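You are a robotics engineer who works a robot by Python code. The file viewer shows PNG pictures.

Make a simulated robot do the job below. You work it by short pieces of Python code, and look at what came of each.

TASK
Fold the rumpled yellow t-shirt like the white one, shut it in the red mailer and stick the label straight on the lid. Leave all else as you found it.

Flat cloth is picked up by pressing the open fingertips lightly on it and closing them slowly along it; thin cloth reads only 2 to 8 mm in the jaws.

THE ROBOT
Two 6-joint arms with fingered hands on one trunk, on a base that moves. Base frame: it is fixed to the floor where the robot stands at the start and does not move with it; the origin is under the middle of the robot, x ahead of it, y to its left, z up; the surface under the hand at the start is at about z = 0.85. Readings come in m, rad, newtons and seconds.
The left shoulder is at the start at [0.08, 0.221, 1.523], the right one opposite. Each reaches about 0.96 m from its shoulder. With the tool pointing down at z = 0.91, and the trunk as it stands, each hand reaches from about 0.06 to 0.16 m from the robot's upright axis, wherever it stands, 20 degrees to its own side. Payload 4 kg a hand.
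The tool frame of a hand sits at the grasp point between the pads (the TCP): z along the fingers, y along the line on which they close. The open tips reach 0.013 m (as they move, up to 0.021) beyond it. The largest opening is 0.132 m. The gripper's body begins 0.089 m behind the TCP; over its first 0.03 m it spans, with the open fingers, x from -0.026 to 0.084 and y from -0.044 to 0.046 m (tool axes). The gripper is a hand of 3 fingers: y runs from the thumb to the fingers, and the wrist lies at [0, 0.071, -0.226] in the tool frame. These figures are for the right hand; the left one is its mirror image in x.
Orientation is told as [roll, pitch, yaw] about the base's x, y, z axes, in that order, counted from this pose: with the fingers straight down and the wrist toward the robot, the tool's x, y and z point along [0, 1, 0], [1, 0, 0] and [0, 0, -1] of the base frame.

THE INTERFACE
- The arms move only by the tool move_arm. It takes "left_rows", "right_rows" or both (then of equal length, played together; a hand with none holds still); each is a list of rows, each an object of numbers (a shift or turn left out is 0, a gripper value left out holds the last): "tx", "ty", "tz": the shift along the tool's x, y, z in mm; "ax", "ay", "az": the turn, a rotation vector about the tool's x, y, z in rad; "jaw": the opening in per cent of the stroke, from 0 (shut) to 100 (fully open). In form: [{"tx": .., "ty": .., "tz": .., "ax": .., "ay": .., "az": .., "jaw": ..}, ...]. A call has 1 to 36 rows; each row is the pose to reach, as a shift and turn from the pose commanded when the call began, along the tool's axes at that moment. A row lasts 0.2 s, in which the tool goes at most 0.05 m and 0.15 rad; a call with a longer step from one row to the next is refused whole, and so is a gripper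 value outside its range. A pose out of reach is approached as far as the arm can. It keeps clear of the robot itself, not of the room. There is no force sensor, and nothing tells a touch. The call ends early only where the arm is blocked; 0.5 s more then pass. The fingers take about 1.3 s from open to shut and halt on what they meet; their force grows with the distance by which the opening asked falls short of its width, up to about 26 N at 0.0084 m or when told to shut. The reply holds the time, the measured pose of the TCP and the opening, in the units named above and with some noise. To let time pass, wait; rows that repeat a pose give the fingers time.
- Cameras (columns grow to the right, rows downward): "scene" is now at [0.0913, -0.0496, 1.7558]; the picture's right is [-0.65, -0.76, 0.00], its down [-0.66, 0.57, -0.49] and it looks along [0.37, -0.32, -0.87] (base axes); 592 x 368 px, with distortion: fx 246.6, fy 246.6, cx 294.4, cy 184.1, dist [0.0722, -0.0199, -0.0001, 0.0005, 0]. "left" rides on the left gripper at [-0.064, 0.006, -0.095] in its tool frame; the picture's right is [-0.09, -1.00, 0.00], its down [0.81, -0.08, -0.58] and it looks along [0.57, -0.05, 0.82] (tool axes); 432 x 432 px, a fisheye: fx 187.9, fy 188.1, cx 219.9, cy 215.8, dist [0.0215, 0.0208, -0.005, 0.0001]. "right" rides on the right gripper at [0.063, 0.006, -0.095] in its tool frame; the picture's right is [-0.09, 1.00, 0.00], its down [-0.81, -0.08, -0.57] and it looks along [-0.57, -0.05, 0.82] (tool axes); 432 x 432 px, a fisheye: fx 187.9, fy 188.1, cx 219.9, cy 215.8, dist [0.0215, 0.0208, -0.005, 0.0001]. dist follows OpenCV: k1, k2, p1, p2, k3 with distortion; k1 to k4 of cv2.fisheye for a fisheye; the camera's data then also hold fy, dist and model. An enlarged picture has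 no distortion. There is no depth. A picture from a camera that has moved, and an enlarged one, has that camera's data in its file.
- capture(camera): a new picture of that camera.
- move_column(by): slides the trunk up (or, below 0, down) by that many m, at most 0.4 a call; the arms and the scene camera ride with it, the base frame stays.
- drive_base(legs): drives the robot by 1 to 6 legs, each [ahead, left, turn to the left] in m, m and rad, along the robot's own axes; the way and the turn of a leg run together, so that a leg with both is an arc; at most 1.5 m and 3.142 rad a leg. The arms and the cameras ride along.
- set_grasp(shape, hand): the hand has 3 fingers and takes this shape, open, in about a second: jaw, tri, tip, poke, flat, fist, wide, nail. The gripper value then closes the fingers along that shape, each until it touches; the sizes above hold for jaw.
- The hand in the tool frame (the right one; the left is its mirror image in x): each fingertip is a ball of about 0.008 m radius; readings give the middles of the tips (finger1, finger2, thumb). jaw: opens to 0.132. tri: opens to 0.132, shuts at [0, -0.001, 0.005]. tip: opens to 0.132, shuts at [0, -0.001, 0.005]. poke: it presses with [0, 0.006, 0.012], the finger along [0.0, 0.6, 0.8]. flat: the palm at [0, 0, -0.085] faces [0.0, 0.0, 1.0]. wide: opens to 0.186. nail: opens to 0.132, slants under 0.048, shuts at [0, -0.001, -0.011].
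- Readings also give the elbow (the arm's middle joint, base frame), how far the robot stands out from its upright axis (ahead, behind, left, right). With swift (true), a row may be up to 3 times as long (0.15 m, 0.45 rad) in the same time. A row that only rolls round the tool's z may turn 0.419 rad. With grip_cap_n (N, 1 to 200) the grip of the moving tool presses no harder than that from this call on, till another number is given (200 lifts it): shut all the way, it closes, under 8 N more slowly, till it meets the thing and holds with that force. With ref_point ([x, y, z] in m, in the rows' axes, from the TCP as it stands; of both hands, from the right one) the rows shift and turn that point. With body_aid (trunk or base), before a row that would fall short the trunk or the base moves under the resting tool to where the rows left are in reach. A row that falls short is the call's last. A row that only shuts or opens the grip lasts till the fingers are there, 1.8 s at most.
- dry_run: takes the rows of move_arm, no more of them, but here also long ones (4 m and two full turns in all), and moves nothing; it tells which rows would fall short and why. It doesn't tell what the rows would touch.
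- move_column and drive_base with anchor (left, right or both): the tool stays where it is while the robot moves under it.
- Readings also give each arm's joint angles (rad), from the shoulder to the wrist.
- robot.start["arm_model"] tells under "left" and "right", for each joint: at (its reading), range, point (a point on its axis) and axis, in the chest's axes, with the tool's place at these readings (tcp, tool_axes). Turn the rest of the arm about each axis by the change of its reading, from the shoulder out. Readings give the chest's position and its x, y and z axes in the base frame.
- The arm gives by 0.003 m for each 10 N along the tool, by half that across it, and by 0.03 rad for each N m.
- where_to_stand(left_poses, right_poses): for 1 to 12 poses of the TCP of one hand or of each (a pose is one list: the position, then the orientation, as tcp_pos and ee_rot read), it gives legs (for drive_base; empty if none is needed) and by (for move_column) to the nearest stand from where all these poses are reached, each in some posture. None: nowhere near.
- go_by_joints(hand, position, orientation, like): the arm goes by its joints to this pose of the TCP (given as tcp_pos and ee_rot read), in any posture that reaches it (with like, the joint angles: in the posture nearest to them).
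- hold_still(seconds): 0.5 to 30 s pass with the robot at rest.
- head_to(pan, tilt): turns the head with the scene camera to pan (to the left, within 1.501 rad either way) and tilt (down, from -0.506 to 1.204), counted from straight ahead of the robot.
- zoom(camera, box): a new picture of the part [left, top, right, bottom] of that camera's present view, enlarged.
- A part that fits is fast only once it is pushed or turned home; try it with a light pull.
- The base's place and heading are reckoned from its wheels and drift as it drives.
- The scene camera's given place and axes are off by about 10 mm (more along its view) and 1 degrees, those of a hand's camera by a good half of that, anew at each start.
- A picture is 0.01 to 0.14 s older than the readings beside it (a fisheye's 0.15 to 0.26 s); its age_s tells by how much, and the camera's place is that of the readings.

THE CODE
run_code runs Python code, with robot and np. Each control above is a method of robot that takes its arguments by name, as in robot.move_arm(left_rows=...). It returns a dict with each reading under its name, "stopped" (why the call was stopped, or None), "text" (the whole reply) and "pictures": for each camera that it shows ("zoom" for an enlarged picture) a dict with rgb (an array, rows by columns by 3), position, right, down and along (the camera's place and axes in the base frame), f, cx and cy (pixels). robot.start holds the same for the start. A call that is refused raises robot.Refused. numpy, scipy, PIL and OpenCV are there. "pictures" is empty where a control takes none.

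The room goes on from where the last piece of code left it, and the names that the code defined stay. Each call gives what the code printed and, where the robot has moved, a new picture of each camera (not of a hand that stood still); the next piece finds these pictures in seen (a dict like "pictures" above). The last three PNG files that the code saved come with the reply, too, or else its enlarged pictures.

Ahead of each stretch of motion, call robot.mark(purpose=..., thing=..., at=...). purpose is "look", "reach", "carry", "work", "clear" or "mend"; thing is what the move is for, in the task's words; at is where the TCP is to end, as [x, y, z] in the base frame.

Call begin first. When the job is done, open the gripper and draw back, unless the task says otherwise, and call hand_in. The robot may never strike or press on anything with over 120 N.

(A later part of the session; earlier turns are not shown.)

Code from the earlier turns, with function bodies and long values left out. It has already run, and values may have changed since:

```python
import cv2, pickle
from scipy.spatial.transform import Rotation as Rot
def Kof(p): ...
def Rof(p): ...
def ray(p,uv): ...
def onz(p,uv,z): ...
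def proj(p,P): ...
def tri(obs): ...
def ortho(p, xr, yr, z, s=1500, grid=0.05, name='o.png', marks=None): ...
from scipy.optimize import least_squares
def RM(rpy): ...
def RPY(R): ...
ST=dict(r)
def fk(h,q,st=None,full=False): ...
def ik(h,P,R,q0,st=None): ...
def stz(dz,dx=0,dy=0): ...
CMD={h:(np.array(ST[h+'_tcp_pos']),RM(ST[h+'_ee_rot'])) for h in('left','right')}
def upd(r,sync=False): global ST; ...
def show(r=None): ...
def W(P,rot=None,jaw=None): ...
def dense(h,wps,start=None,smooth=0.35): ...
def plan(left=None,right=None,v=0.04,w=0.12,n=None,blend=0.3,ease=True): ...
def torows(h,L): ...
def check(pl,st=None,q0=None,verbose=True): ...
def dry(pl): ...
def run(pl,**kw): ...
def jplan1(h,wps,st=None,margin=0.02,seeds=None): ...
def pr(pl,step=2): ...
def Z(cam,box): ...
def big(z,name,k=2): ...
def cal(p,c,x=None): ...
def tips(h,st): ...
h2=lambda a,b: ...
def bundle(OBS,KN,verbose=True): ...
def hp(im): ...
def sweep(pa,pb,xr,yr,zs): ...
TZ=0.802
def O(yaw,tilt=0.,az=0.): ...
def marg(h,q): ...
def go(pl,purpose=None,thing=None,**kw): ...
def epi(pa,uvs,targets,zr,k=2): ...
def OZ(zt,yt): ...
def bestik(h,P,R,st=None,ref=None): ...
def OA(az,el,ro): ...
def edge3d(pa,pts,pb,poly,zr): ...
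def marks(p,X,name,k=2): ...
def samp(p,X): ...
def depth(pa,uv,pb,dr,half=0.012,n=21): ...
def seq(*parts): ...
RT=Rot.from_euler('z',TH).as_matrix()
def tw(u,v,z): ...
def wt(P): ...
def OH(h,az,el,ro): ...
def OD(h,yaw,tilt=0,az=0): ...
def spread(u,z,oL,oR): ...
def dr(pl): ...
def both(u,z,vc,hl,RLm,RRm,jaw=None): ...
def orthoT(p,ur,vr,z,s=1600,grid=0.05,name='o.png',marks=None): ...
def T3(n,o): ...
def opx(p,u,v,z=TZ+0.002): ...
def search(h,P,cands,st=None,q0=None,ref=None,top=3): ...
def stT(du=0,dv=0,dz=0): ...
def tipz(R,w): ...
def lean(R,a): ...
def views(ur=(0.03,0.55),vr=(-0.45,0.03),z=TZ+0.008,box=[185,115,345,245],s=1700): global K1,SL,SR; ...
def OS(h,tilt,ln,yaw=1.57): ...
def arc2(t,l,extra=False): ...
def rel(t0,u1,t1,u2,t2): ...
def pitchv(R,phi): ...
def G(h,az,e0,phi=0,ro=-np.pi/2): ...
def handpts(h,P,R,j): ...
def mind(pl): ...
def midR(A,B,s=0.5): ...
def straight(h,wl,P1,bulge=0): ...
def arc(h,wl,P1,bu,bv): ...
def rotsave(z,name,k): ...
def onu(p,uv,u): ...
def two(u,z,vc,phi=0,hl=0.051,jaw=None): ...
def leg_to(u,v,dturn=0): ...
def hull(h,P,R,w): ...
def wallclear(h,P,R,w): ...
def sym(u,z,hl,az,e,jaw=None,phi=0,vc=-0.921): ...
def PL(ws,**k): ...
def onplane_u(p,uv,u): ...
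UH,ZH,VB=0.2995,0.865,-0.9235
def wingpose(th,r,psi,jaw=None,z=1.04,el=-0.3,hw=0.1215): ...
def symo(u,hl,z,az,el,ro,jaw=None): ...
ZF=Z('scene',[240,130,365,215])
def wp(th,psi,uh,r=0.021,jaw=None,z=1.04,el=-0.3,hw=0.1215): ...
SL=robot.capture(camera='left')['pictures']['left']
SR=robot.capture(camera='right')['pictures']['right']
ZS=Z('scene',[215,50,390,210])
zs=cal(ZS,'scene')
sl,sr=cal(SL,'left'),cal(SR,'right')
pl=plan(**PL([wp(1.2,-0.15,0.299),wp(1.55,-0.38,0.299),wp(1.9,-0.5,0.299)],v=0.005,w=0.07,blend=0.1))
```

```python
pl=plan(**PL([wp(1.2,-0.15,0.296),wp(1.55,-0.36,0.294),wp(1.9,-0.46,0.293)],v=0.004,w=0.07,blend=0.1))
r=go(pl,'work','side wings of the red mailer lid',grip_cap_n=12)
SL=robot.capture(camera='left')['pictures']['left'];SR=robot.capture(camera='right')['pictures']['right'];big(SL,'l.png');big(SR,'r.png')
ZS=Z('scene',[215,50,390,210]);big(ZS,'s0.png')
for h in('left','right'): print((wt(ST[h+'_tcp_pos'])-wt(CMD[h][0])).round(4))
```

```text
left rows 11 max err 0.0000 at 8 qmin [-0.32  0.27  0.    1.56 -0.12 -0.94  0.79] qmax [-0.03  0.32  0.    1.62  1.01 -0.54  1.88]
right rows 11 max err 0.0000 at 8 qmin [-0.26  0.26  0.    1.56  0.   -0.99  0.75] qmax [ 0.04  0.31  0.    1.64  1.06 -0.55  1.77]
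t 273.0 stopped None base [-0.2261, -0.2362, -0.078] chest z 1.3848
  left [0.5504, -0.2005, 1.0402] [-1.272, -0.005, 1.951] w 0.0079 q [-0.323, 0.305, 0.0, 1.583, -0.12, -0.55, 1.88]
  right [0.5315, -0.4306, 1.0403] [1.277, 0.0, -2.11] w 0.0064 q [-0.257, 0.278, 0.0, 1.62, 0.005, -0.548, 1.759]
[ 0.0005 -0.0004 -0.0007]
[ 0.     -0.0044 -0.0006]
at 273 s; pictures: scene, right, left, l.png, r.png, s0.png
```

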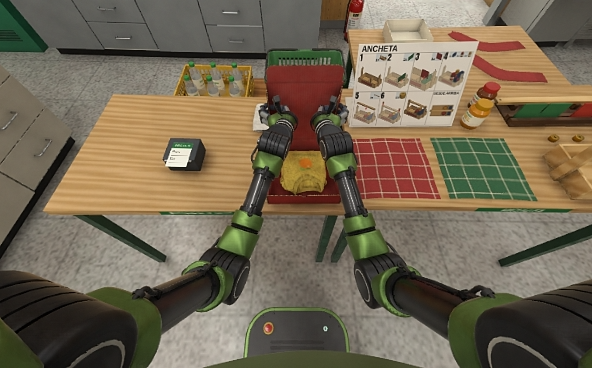

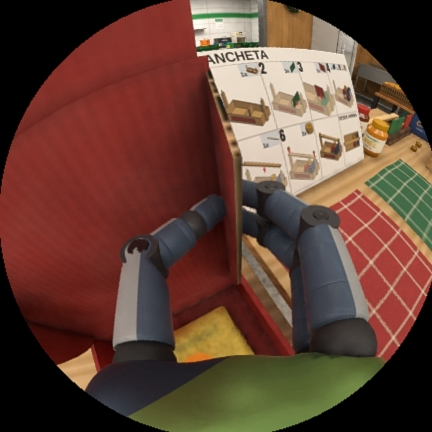

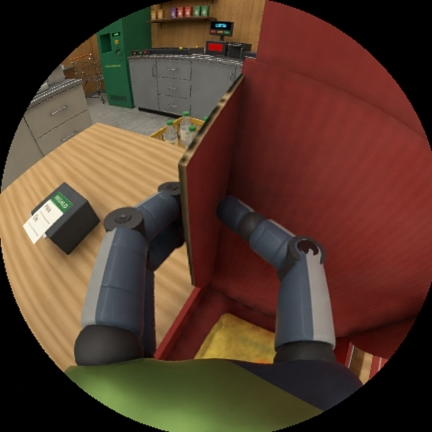

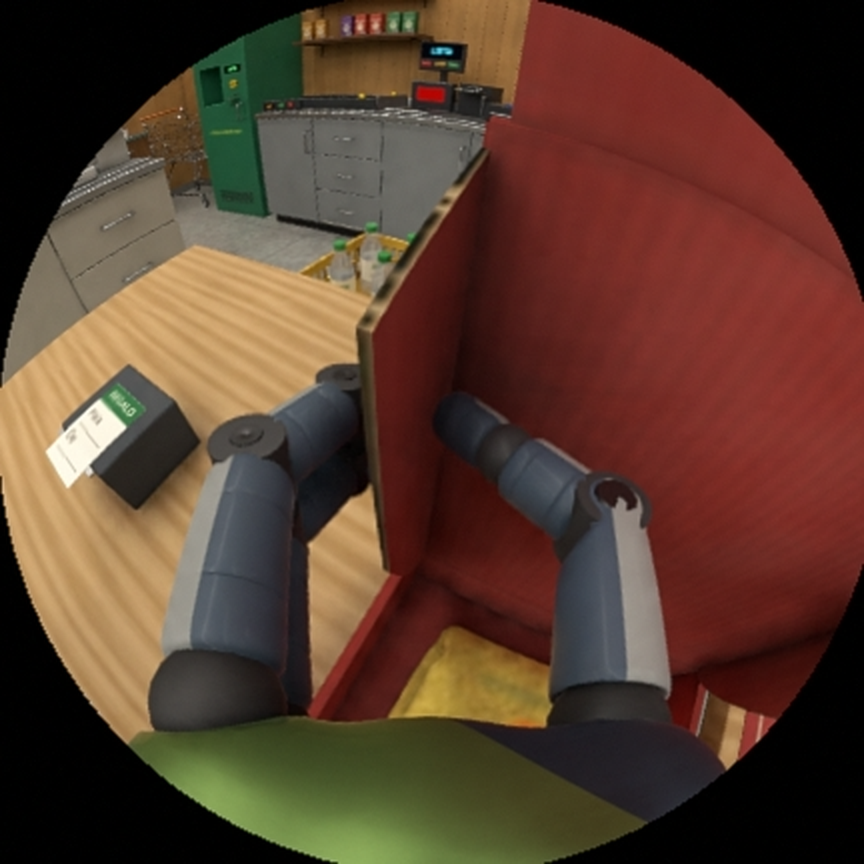

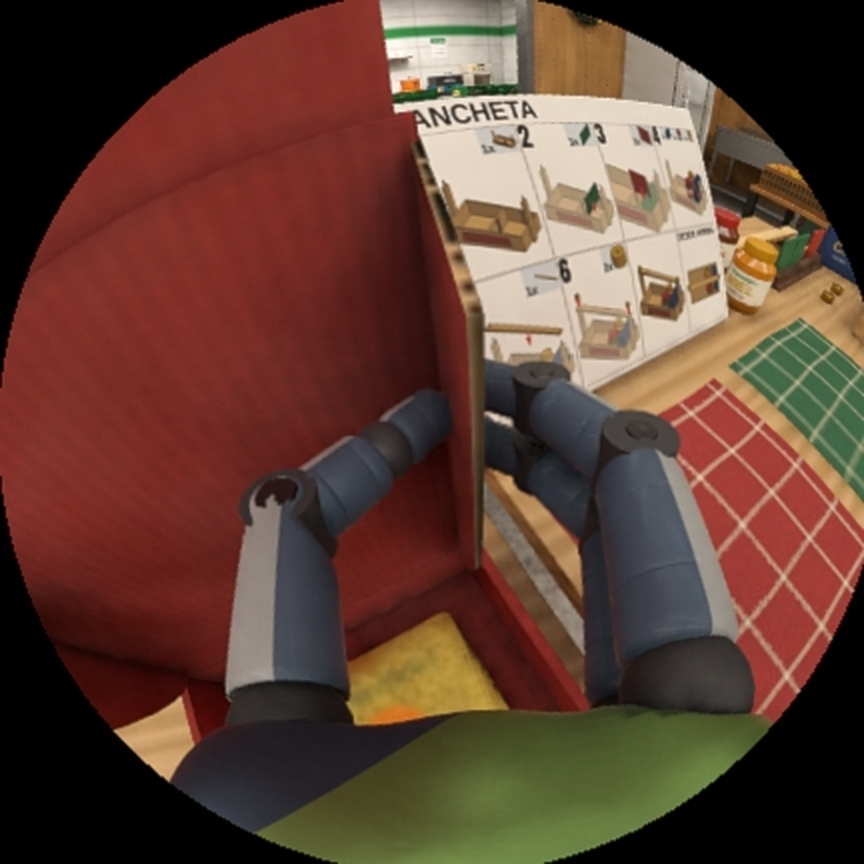

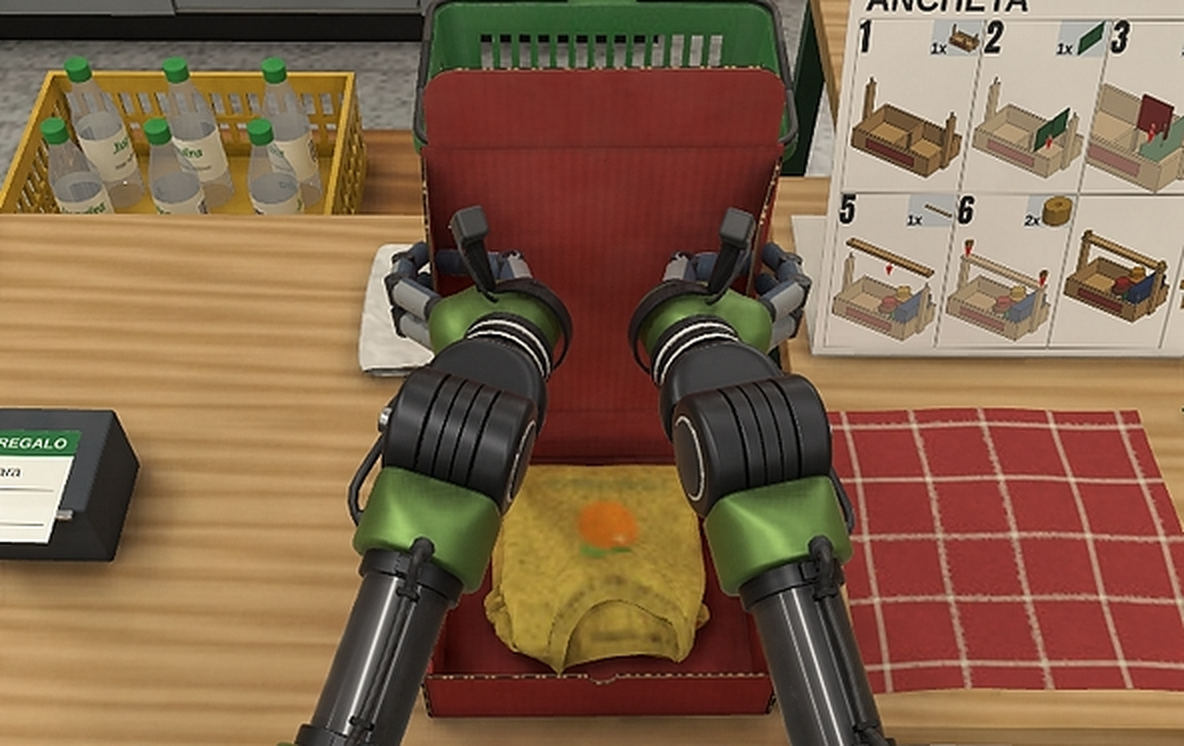

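```python
zs=cal(ZS,'scene');sl,sr=cal(SL,'left'),cal(SR,'right')
c=T3('lidTL',[(zs,h2(421,146)),(sl,h2(490,118))]);d=T3('lidTR',[(zs,h2(784,147)),(sr,h2(416,116))])
def wingangle(p,uv,h,c,d,z_s=0.2335):
    # fit the fold angle of the wing from its top outer corner in one picture
    s=1 if h=='left' else -1;lat=(c-d)/np.linalg.norm(c-d);top=c if h=='left' else d
    up=top-np.array([HU,top[1],0.865]);up/=np.linalg.norm(up);n=np.cross(up,lat);n*= -np.sign(n[0]) if abs(n[0])>0.3 else -np.sign(n[2])
    best=[]
    for th in np.arange(0,2.6,0.01):
        X=top-0.0245*up-s*0.0025*lat+0.056*(s*np.cos(th)*lat+np.sin(th)*n)
        best.append((np.linalg.norm(proj(p,np.array([tw(*X)]))[0]-np.array(uv)),th))
    e,th=min(best);return round(np.degrees(th)),round(e,1)
HU=0.293
print(wingangle(sl,h2(368,330),'left',c,d),wingangle(sr,h2(474,310),'right',c,d))
for n,uv,z in(('NL top',(423,674),0.865),('NR top',(782,677),0.865),('NL bot',(431,716),TZ),('NR bot',(773,716),TZ)): print(n,wt(np.ravel(onz(zs,h2(*uv),z))).round(4))
for h in('left','right'): print(wt(np.array(ST[h+'_tcp_pos'])+np.array(ST[h+'_fingertips'])@RM(ST[h+'_ee_rot']).T).round(4))
```

```text
lidTL [ 0.2915 -0.8052  1.1265] [0.0023 0.0023]
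lidTR [ 0.293  -1.0516  1.1248] [0.0006 0.0006]
(93, np.float64(2.8)) (108, np.float64(10.8))
NL top [ 0.0311 -0.7977  0.865 ]
NR top [ 0.0286 -1.0654  0.865 ]
NL bot [ 0.0284 -0.7976  0.802 ]
NR bot [ 0.0286 -1.068   0.802 ]
[[ 0.2726 -0.8007  1.0509]
 [ 0.2667 -0.8013  1.0279]
 [ 0.2767 -0.817   1.0393]]
[[ 0.2735 -1.0504  1.0506]
 [ 0.2678 -1.0487  1.0273]
 [ 0.2766 -1.0348  1.039 ]]
at 273 s; pictures: none, as the robot has not moved
```

```python
VB=-0.9275
pl=plan(**PL([wp(1.6,-0.4,0.290,r=0.024,jaw=12),wp(1.3,-0.15,0.290,r=0.03,jaw=32)],n=6))
r=go(pl,'clear','side wings of the red mailer lid')
SL=robot.capture(camera='left')['pictures']['left'];SR=robot.capture(camera='right')['pictures']['right'];big(SL,'l.png');big(SR,'r.png')
ZS=Z('scene',[215,50,390,210]);big(ZS,'s0.png')
```

```text
left rows 6 max err 0.0000 at 3 qmin [-0.32  0.23  0.    1.58 -0.07 -0.7   1.14] qmax [-0.16  0.3   0.    1.68  0.65 -0.54  1.84]
right rows 6 max err 0.0000 at 3 qmin [-0.25  0.22  0.    1.61  0.06 -0.75  1.05] qmax [-0.08  0.28  0.    1.69  0.74 -0.55  1.71]
t 275.8 stopped None base [-0.2261, -0.2362, -0.078] chest z 1.3849
  left [0.5388, -0.1884, 1.0409] [-1.27, -0.006, 1.643] w 0.0421 q [-0.166, 0.229, 0.0, 1.695, 0.628, -0.707, 1.161]
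  right [0.5194, -0.4455, 1.0408] [1.272, -0.002, -1.802] w 0.0425 q [-0.079, 0.215, 0.0, 1.707, 0.737, -0.749, 1.058]
at 276 s; pictures: scene, right, left, l.png, r.png, s0.png
```

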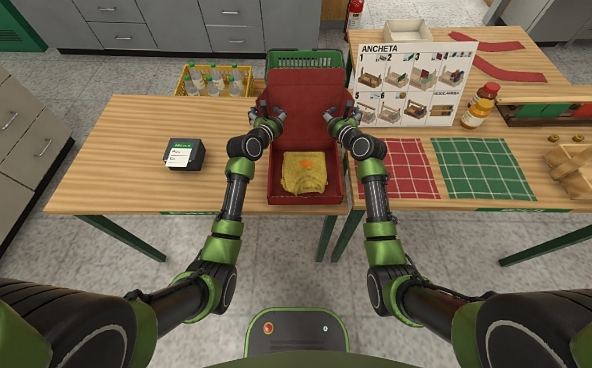

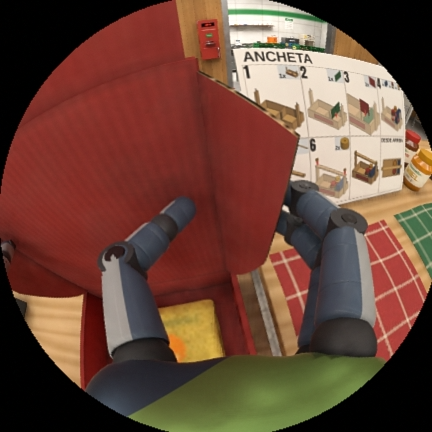

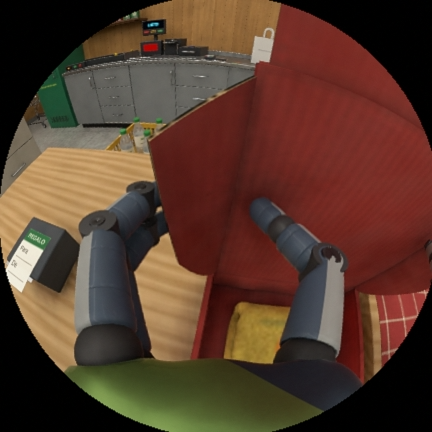

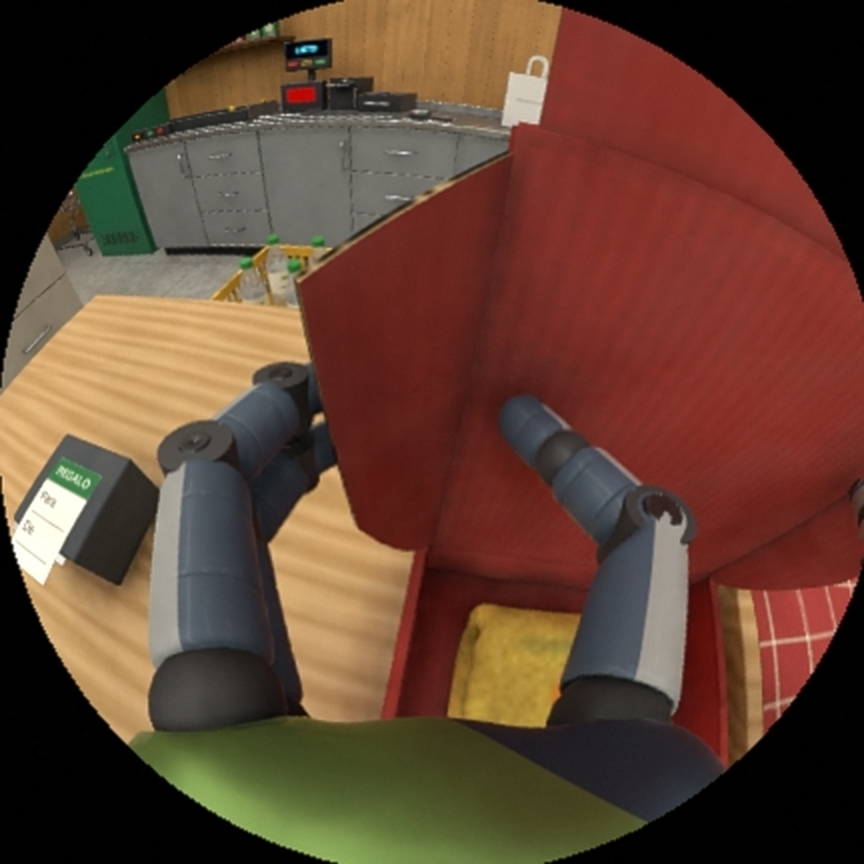

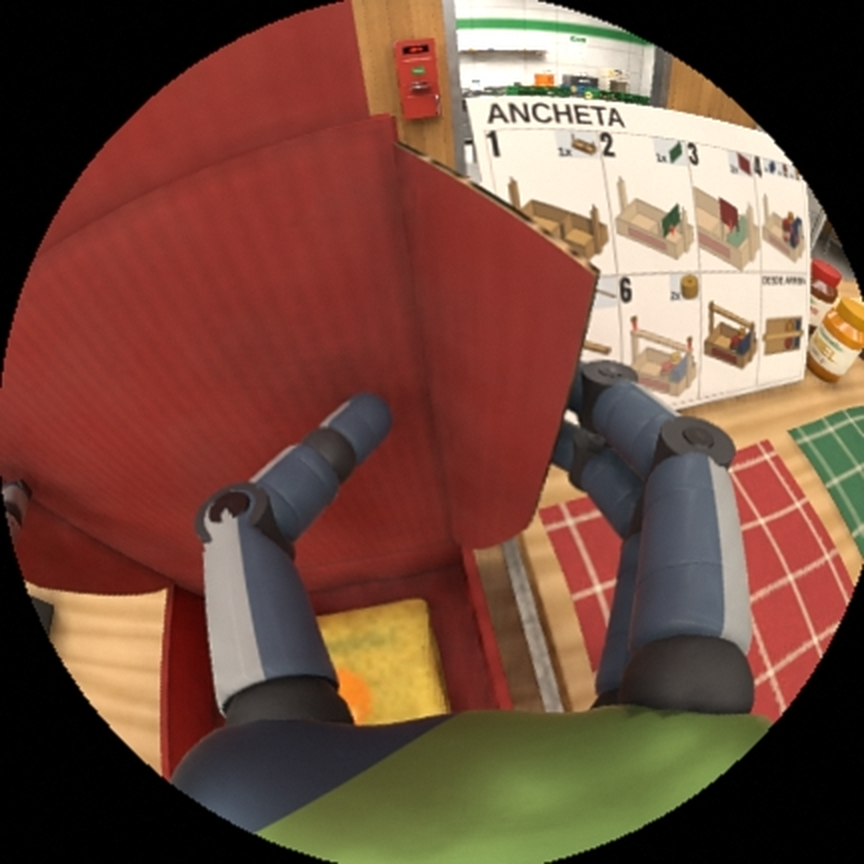

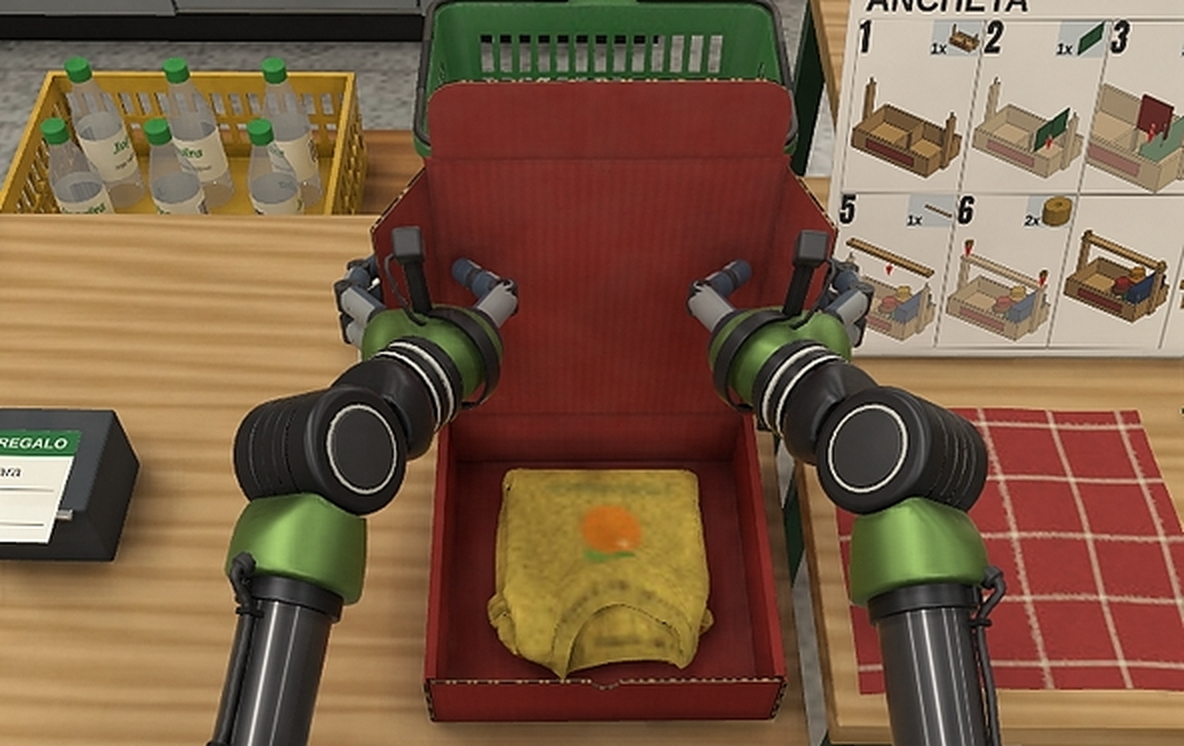

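```python
zs=cal(ZS,'scene');sl,sr=cal(SL,'left'),cal(SR,'right')
c=T3('lidTL',[(zs,h2(425,157)),(sl,h2(514,125))]);d=T3('lidTR',[(zs,h2(791,158)),(sr,h2(393,116))])
a=T3('wingL top',[(zs,h2(372,228)),(sl,h2(298,281))]);b=T3('wingR top',[(zs,h2(839,232)),(sr,h2(599,271))])
HU=0.288
print(wingangle(sl,h2(298,281),'left',c,d),wingangle(sr,h2(599,271),'right',c,d))
for n,uv,z in(('NL top',(424,679),0.865),('NR top',(786,682),0.865),('NL bot',(432,720),TZ),('NR bot',(776,721),TZ),('table edge',(600,741),TZ)): print(n,wt(np.ravel(onz(zs,h2(*uv),z))).round(4))
for h in('left','right'): print(wt(np.array(ST[h+'_tcp_pos'])+np.array(ST[h+'_fingertips'])@RM(ST[h+'_ee_rot']).T).round(4))
ZL=Z('left',[110,130,230,280]);big(ZL,'l.png');ZR=Z('right',[215,130,335,280]);big(ZR,'r.png')
ZF=Z('scene',[250,130,365,225]);big(ZF,'a1.png')
```

```text
lidTL [ 0.2864 -0.8071  1.1237] [0.0028 0.0028]
lidTR [ 0.2795 -1.0548  1.1257] [0.0006 0.0006]
wingL top [ 0.2339 -0.7752  1.1047] [0.0024 0.0024]
wingR top [ 0.2427 -1.0881  1.0967] [0.0012 0.0012]
(48, np.float64(12.2)) (53, np.float64(8.3))
NL top [ 0.0268 -0.7988  0.865 ]
NR top [ 0.0244 -1.068   0.865 ]
NL bot [ 0.0248 -0.7986  0.802 ]
NR bot [ 0.0242 -1.07    0.802 ]
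table edge [ 0.0066 -0.9312  0.802 ]
[[ 0.2629 -0.7696  1.0513]
 [ 0.2561 -0.769   1.0275]
 [ 0.2673 -0.8272  1.0403]]
[[ 0.2635 -1.0877  1.0502]
 [ 0.2564 -1.0855  1.0279]
 [ 0.269  -1.0281  1.0398]]
at 276 s; pictures: l.png, r.png, a1.png
```

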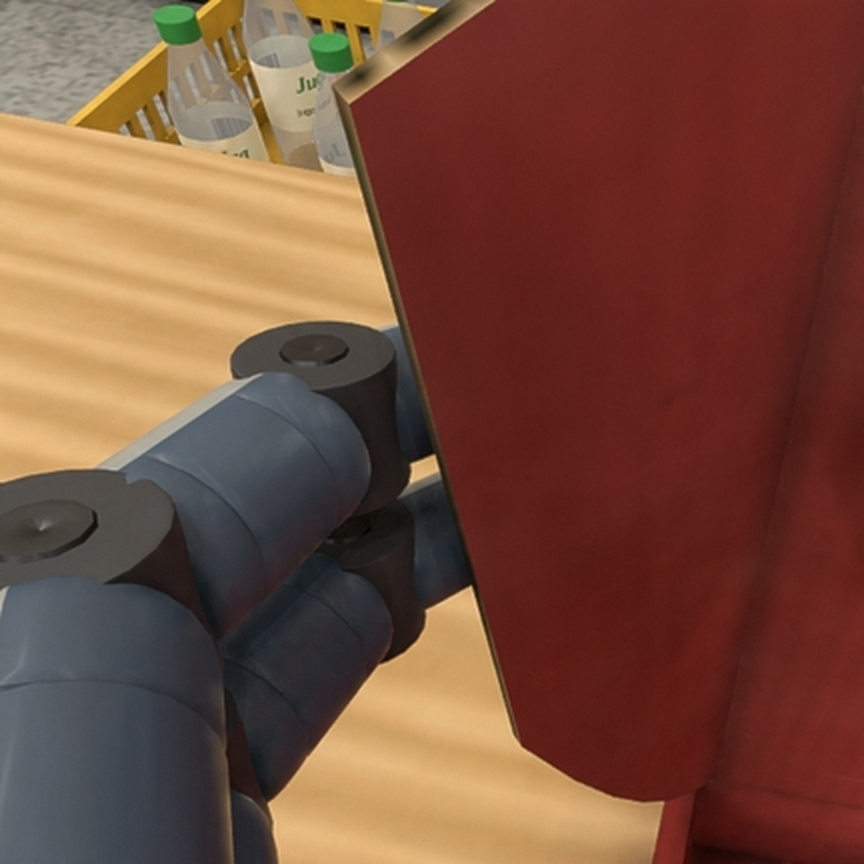

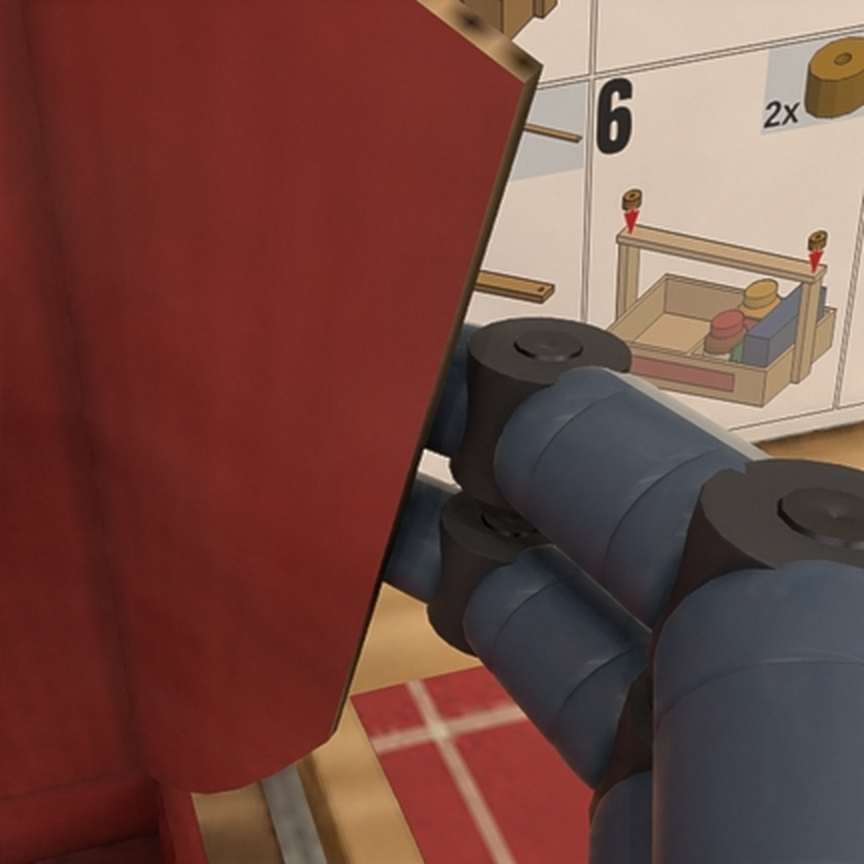

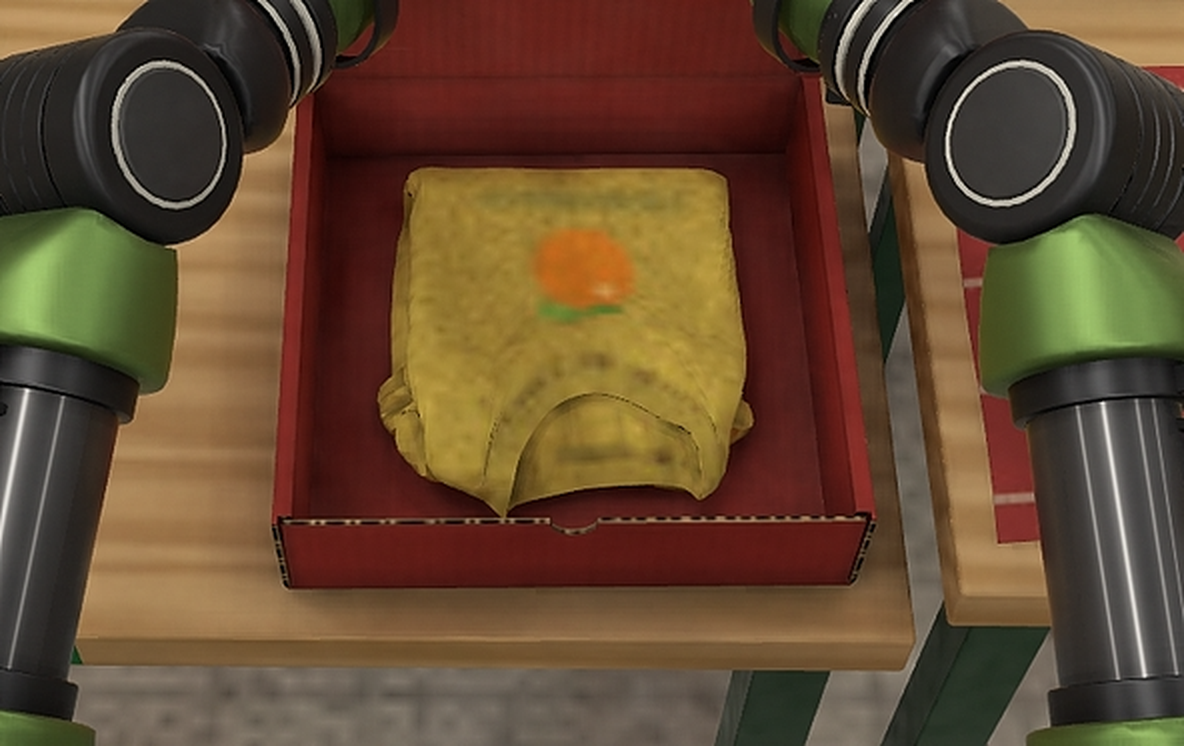

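```python
def toolpt(p,uv,h,x):
    P=np.array(ST[h+'_tcp_pos']);R=RM(ST[h+'_ee_rot'])
    rr=ray(p,uv);o,d=rr if isinstance(rr,tuple) else (np.array(p['position']),rr)
    o=R.T@(np.array(o)-P);d=R.T@np.ravel(d);return (o+d*(x-o[0])/d[0]).round(4)
print('left, w=0.042')
for n,uv,x in(('f knuckle',(197,442),-0.022),('f mid',(280,374),-0.0215),('f base',(218,690),-0.012),('t knuckle',(660,507),-0.011),('t mid',(562,452),-0.004),('t tip',(524,420),0),('t base',(615,715),0)): print(n,toolpt(sl,h2(*uv),'left',x))
print(ST['left_fingertips'])
for n,a,b in(('f knuckle',(197,442),(346,288)),('f mid',(280,374),(358,263)),('t knuckle',(660,507),(507,285))):
    X,e=tri([(sl,h2(*a)),(zs,h2(*b))]);print(n,(RM(ST['left_ee_rot']).T@(X-np.array(ST['left_tcp_pos']))).round(4),np.round(e,4))
ZH_=Z('scene',[250,85,300,130]);big(ZH_,'a1.png')
```

```text
left, w=0.042
f knuckle [-0.022   0.0524 -0.0454]
f mid [-0.0215  0.0452 -0.0136]
f base [-0.012   0.033  -0.0874]
t knuckle [-0.011  -0.0519 -0.0438]
t mid [-0.004  -0.0352 -0.0149]
t tip [ 0.     -0.0285  0.0072]
t base [ 0.     -0.0304 -0.0865]
[[-0.0124, 0.0288, 0.0054], [0.0123, 0.0302, 0.0061], [-0.0009, -0.0289, 0.0044]]
f knuckle [-0.0225  0.0504 -0.0476] [0.0012 0.0012]
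f mid [-0.0275  0.0405 -0.0242] [0.0004 0.0004]
t knuckle [-0.0053 -0.0595 -0.0369] [0.0011 0.0011]
at 276 s; pictures: a1.png
```

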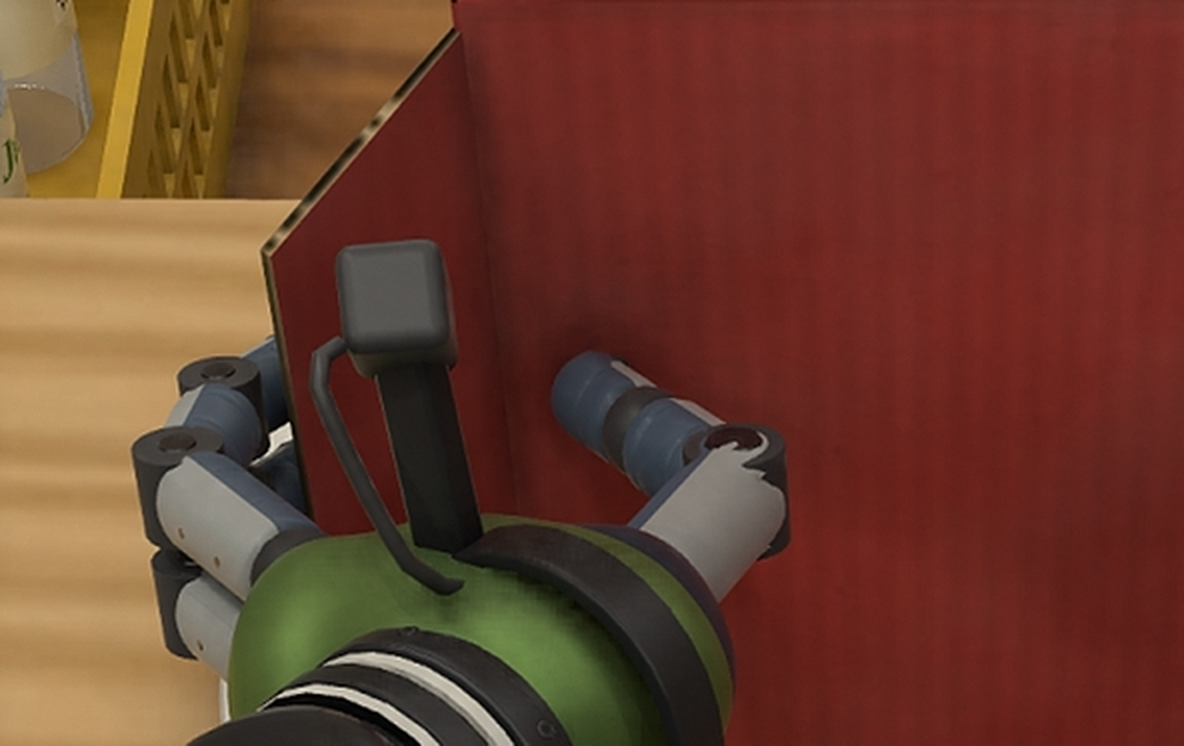

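```python
HU,HZ,VB=0.289,0.865,-0.931
def hwid(s): return 0.1265-0.031*s
def lidfr(al): return np.array([-np.sin(al),0,np.cos(al)]),np.array([np.cos(al),0,np.sin(al)])
WPROF=np.array([(0.002,0),(0.013,0.015),(0.037,0.029),(0.068,0.041),(0.11,0.052),(0.2335,0.0555),(0.251,0)])
def spheres(h,w):
    s=1 if h=='right' else -1;k=0.040+0.26*w;t=w/2+0.008;m=t+0.013*(1-w/0.16);S=[]
    for nm,x,sg in(('fin',-s*0.012,1),('fcam',s*0.012,1),('th',0,-1)):
        ch=np.array([[x,sg*t,0.005],[x,sg*m,-0.016],[x,sg*k,-0.045],[x,sg*0.031,-0.088]])
        S.append((nm+'0',ch[0],0.008))
        for i in range(3):
            for f in(0.34,0.67,1): S.append((nm,ch[i]*(1-f)+ch[i+1]*f,0.009 if i==0 else 0.011))
    for y in(-0.015,0.015): S.append(('palm',np.array([0,y,-0.112]),0.031))
    S+= [('ring',np.array([0,0.012,-0.15]),0.047),('wrist',np.array([0,0.071,-0.226]),0.06),('cam',np.array([s*0.07,0.006,-0.102]),0.018),('cam',np.array([s*0.05,0.006,-0.125]),0.012)]
    return S
def polyd(p2,poly):
    d=cv2.pointPolygonTest((np.array(poly)*1000).astype(np.float32),(float(p2[0]*1000),float(p2[1]*1000)),True)/1000;return max(0,-d)
def dists(X,al,th,tf=0,hu=None):
    """X in table coords -> distance to lid, near wing, flap, box"""
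    hu=HU if hu is None else hu;c,n=lidfr(al);q=X-np.array([hu,VB,HZ]);s=q@c;hn=q@n;l=abs(q[1])
    dl=np.hypot(hn,polyd((s,l),[(0,-0.01),(0,0.1265),(0.259,0.121),(0.259,-0.01)]))-0.0015
    lo=l-hwid(s);r=lo*np.cos(th)-hn*np.sin(th);o=lo*np.sin(th)+hn*np.cos(th)
    dw=np.hypot(o,polyd((s,r),WPROF))-0.0015
    r=(s-0.259)*np.cos(tf)-hn*np.sin(tf);o=(s-0.259)*np.sin(tf)+hn*np.cos(tf)
    df=np.hypot(o,polyd((r,l),[(0,-0.01),(0,0.117),(0.045,0.117),(0.056,0.104),(0.056,-0.01)]))-0.0015
    def boxd(lo_,hi_): return np.linalg.norm(np.maximum(0,np.maximum(np.array(lo_)-[X[0],l,X[2]],np.array([X[0],l,X[2]])-hi_)))
    db=min(boxd([hu-0.264,0.126,0.8],[hu,0.135,HZ]),boxd([hu-0.265,0,0.8],[hu-0.261,0.135,HZ]),X[2]-TZ)
    return dict(lid=dl,wing=dw,flap=df,box=db)
def clear(h,P,R,w,al,th,tf=0,hu=None,skip=()):
    out=[]
    for nm,p,rad in spheres(h,w):
        for k,d in dists(wt(P+R@p),al,th,tf,hu).items():
            if (nm,k) not in skip: out.append((round(float(d-rad),4),nm,k))
    out.sort();return out
def contactW(h,al,th,s,r,hu=None):
    hu=HU if hu is None else hu;sg=1 if h=='left' else -1;c,n=lidfr(al);out=np.array([0,sg,0.])
    nw=np.sin(th)*out+np.cos(th)*n;dw=np.cos(th)*out-np.sin(th)*n
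    return np.array([hu,VB,HZ])+s*c+hwid(s)*out+r*dw+0.0095*nw,nw,dw
for h in('left','right'):
    print(clear(h,np.array(ST[h+'_tcp_pos']),RM(ST[h+'_ee_rot']),0.042,0.02,np.radians(50))[:3])
    X=wt(np.array(ST[h+'_tcp_pos'])+RM(ST[h+'_ee_rot'])@spheres(h,0.042)[0][1])
    f=least_squares(lambda x:contactW(h,0.02,*x)[0]-X,[0.9,0.16,0.04]);print(h,X.round(4),f.x.round(4))
```

```text
[(-0.0027, 'fin', 'wing'), (-0.0007, 'fin', 'wing'), (0.0008, 'fcam', 'wing')]
left [ 0.2553 -0.7704  1.0281] [0.8527 0.1638 0.0487]
[(-0.0064, 'fin', 'wing'), (-0.0063, 'fin', 'wing'), (-0.0034, 'fcam', 'wing')]
right [ 0.2566 -1.086   1.0279] [0.9304 0.1635 0.0434]
at 276 s; pictures: none, as the robot has not moved
```

```python
from scipy.interpolate import PchipInterpolator
def rollpath(keys,ns,sr0,th0):
    """keys: rows of (az,el,ro,w,alpha,theta); ns rows per segment; the inner fingertip rolls on the wing"""
    tk=np.r_[0,np.cumsum(ns)];out={};info={}
    for h in('left','right'):
        K=np.array(keys,float);K[0,5]=th0[h];f=PchipInterpolator(tk,K);s,r=sr0[h];L=[];I=[];prev=None
        for t in range(tk[-1]+1):
            az,el,ro,w,al,th=f(t);R=OH(h,az,el,ro);c,n=lidfr(al);_,nw,dw=contactW(h,al,th,s,r)
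            Rrel=np.array([c,dw,np.cross(c,dw)])@RT.T@R
            if prev is not None:
                B=np.array([c,dw,np.cross(c,dw)]);om=B.T@Rot.from_matrix(Rrel@prev.T).as_rotvec();dl=np.cross(om,0.008*nw);s+=dl@c;r+=dl@dw
            prev=Rrel;X=contactW(h,al,th,s,r)[0];P=tw(*X)-R@spheres(h,w)[0][1]
            if t: L.append((P,R,float(w/0.00132)));I.append((al,th,s,r,w))
        out[h]=L;info[h]=I
    return out,info
def report(pl,info,h='left',step=2):
    for i,((P,R,j),(al,th,s,r,w)) in enumerate(zip(pl[h],info[h])):
        if i%step==step-1 or i==len(pl[h])-1:
            cl=clear(h,P,R,w,al,th,skip=[('fin0','wing')]);seen_=[];o=[]
            for c_ in cl:
                if c_[1:] not in seen_: seen_.append(c_[1:]);o.append(c_)
            T=wt(P+R@spheres(h,w)[20][1]);c,n=lidfr(al);q=T-np.array([HU,VB,HZ])
            print(i,'al %.0f th %.0f s %.3f r %.3f'%(np.degrees(al),np.degrees(th),s,r),'thumb s %.3f n %.3f l %.3f'%(q@c,q@n,abs(q[1])),o[:3])
keys=[(-0.15,-0.3,0,0.042,0.02,0.9),(0.2,-0.15,0.3,0.055,0.0,1.12),(0.5,0.0,0.95,0.088,0.0,1.25),(0.58,0.0,1.7,0.088,0.02,1.33),
      (0.62,-0.3,1.95,0.08,0.3,1.48),(0.66,-0.5,1.75,0.055,0.62,1.62),(0.7,-0.65,1.35,0.035,0.92,1.66),(0.7,-0.72,1.15,0.03,1.19,1.66)]
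plA,info=rollpath(keys,[5,7,7,6,6,6,6],dict(left=(0.1638,0.0487),right=(0.1635,0.0434)),dict(left=0.853,right=0.93))
print(spheres('left',0.04)[20][0]);report(plA,info);Q=check(plA);print(min(mind(plA)))
```

```text
th0
1 al 1 th 56 s 0.164 r 0.047 thumb s 0.181 n -0.029 l 0.095 [(-0.0022, 'fin', 'wing'), (0.0032, 'fcam', 'wing'), (0.0059, 'fcam0', 'wing')]
3 al 0 th 62 s 0.163 r 0.045 thumb s 0.190 n -0.040 l 0.088 [(-0.0007, 'fin', 'wing'), (0.0065, 'fcam', 'wing'), (0.0072, 'fcam0', 'wing')]
5 al 0 th 66 s 0.162 r 0.044 thumb s 0.200 n -0.048 l 0.083 [(0.0003, 'fin', 'wing'), (0.0098, 'fcam0', 'wing'), (0.0101, 'fcam', 'wing')]
7 al 0 th 68 s 0.161 r 0.043 thumb s 0.216 n -0.056 l 0.081 [(0.0009, 'fin', 'wing'), (0.0132, 'fcam0', 'wing'), (0.0141, 'fcam', 'wing')]
9 al 0 th 70 s 0.159 r 0.042 thumb s 0.235 n -0.062 l 0.086 [(0.0012, 'fin', 'wing'), (0.0167, 'fcam0', 'wing'), (0.0179, 'fcam', 'wing')]
11 al 0 th 72 s 0.157 r 0.041 thumb s 0.249 n -0.060 l 0.099 [(0.0014, 'fin', 'wing'), (0.0196, 'fcam0', 'wing'), (0.021, 'fcam', 'wing')]
13 al 0 th 73 s 0.156 r 0.041 thumb s 0.256 n -0.051 l 0.118 [(0.0013, 'fin', 'wing'), (0.0155, 'th0', 'wing'), (0.0171, 'th', 'wing')]
15 al 0 th 74 s 0.154 r 0.040 thumb s 0.258 n -0.038 l 0.139 [(0.0012, 'fin', 'wing'), (0.0121, 'th0', 'wing'), (0.0154, 'th', 'wing')]
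17 al 1 th 75 s 0.152 r 0.040 thumb s 0.255 n -0.025 l 0.156 [(0.0011, 'fin', 'wing'), (0.0227, 'fcam0', 'wing'), (0.0236, 'th0', 'wing')]
19 al 2 th 77 s 0.151 r 0.040 thumb s 0.250 n -0.014 l 0.165 [(0.0012, 'fin', 'wing'), (0.0218, 'fcam0', 'wing'), (0.023, 'fcam', 'wing')]
21 al 7 th 80 s 0.150 r 0.039 thumb s 0.238 n 0.007 l 0.166 [(0.0015, 'fin', 'wing'), (0.0208, 'fcam0', 'wing'), (0.0223, 'fcam', 'wing')]
23 al 14 th 83 s 0.150 r 0.039 thumb s 0.221 n 0.026 l 0.161 [(0.0019, 'fin', 'wing'), (0.0201, 'fcam0', 'wing'), (0.022, 'fcam', 'wing')]
25 al 20 th 86 s 0.151 r 0.038 thumb s 0.207 n 0.035 l 0.154 [(0.0024, 'fin', 'wing'), (0.0199, 'fcam0', 'wing'), (0.0223, 'fcam', 'wing')]
27 al 26 th 89 s 0.151 r 0.037 thumb s 0.194 n 0.036 l 0.144 [(0.0029, 'fin', 'wing'), (0.0198, 'fcam0', 'wing'), (0.0227, 'fcam', 'wing')]
29 al 33 th 92 s 0.152 r 0.036 thumb s 0.182 n 0.033 l 0.133 [(0.0034, 'fin', 'wing'), (0.0194, 'fcam0', 'wing'), (0.0229, 'fcam', 'wing')]
31 al 38 th 93 s 0.152 r 0.035 thumb s 0.172 n 0.029 l 0.125 [(0.0038, 'fin', 'wing'), (0.0187, 'fcam0', 'wing'), (0.02, 'th0', 'lid')]
33 al 44 th 94 s 0.152 r 0.034 thumb s 0.165 n 0.023 l 0.116 [(0.0043, 'fin', 'wing'), (0.014, 'th0', 'lid'), (0.0145, 'th0', 'wing')]
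35 al 50 th 95 s 0.152 r 0.032 thumb s 0.160 n 0.017 l 0.110 [(0.0048, 'fin', 'wing'), (0.008, 'th0', 'lid'), (0.0102, 'th', 'lid')]
37 al 55 th 95 s 0.152 r 0.031 thumb s 0.156 n 0.014 l 0.107 [(0.0046, 'th0', 'lid'), (0.0049, 'fin', 'wing'), (0.0076, 'th', 'lid')]
39 al 61 th 95 s 0.152 r 0.031 thumb s 0.153 n 0.011 l 0.105 [(0.0019, 'th0', 'lid'), (0.005, 'fin', 'wing'), (0.0055, 'th', 'lid')]
41 al 66 th 95 s 0.152 r 0.030 thumb s 0.150 n 0.009 l 0.103 [(-0.0002, 'th0', 'lid'), (0.004, 'th', 'lid'), (0.0051, 'fin', 'wing')]
42 al 68 th 95 s 0.152 r 0.030 thumb s 0.148 n 0.009 l 0.103 [(-0.0008, 'th0', 'lid'), (0.0036, 'th', 'lid'), (0.0051, 'fin', 'wing')]
left rows 43 max err 0.0000 at 36 qmin [-0.13  0.1   0.    1.29  0.83 -1.07  0.45] qmax [ 0.08  0.28  0.    1.67  2.59 -0.44  1.81]
right rows 43 max err 0.0000 at 11 qmin [-0.04  0.13  0.    1.25  0.93 -1.17  0.47] qmax [ 0.19  0.31  0.    1.68  2.53 -0.54  1.83]
0.157
at 276 s; pictures: none, as the robot has not moved
```

```python
def part(pl,a,b=None): return {h:L[a:b] for h,L in pl.items()}
r=go(part(plA,0,21),'work','lid of the red mailer')
SL=robot.capture(camera='left')['pictures']['left'];SR=robot.capture(camera='right')['pictures']['right'];big(SL,'l.png');big(SR,'r.png')
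ZS=Z('scene',[215,50,390,210]);big(ZS,'s0.png')
```

```text
left rows 21 max err 0.0000 at 19 qmin [-0.13  0.2   0.    1.29  0.83 -1.07  0.45] qmax [ 0.06  0.28  0.    1.67  2.59 -0.7   1.05]
right rows 21 max err 0.0000 at 11 qmin [-0.04  0.21  0.    1.25  0.93 -1.16  0.47] qmax [ 0.16  0.31  0.    1.68  2.53 -0.77  1.15]
t 280.7 stopped None base [-0.2261, -0.2361, -0.078] chest z 1.3849
  left [0.5347, -0.162, 1.06] [1.315, 1.321, -2.492] w 0.0868 q [0.065, 0.237, 0.0, 1.384, 2.541, -0.714, 1.059]
  right [0.5138, -0.4801, 1.0584] [-1.329, 1.319, 2.324] w 0.0846 q [0.164, 0.269, 0.0, 1.332, 2.473, -0.791, 1.161]
at 281 s; pictures: scene, right, left, l.png, r.png, s0.png
```

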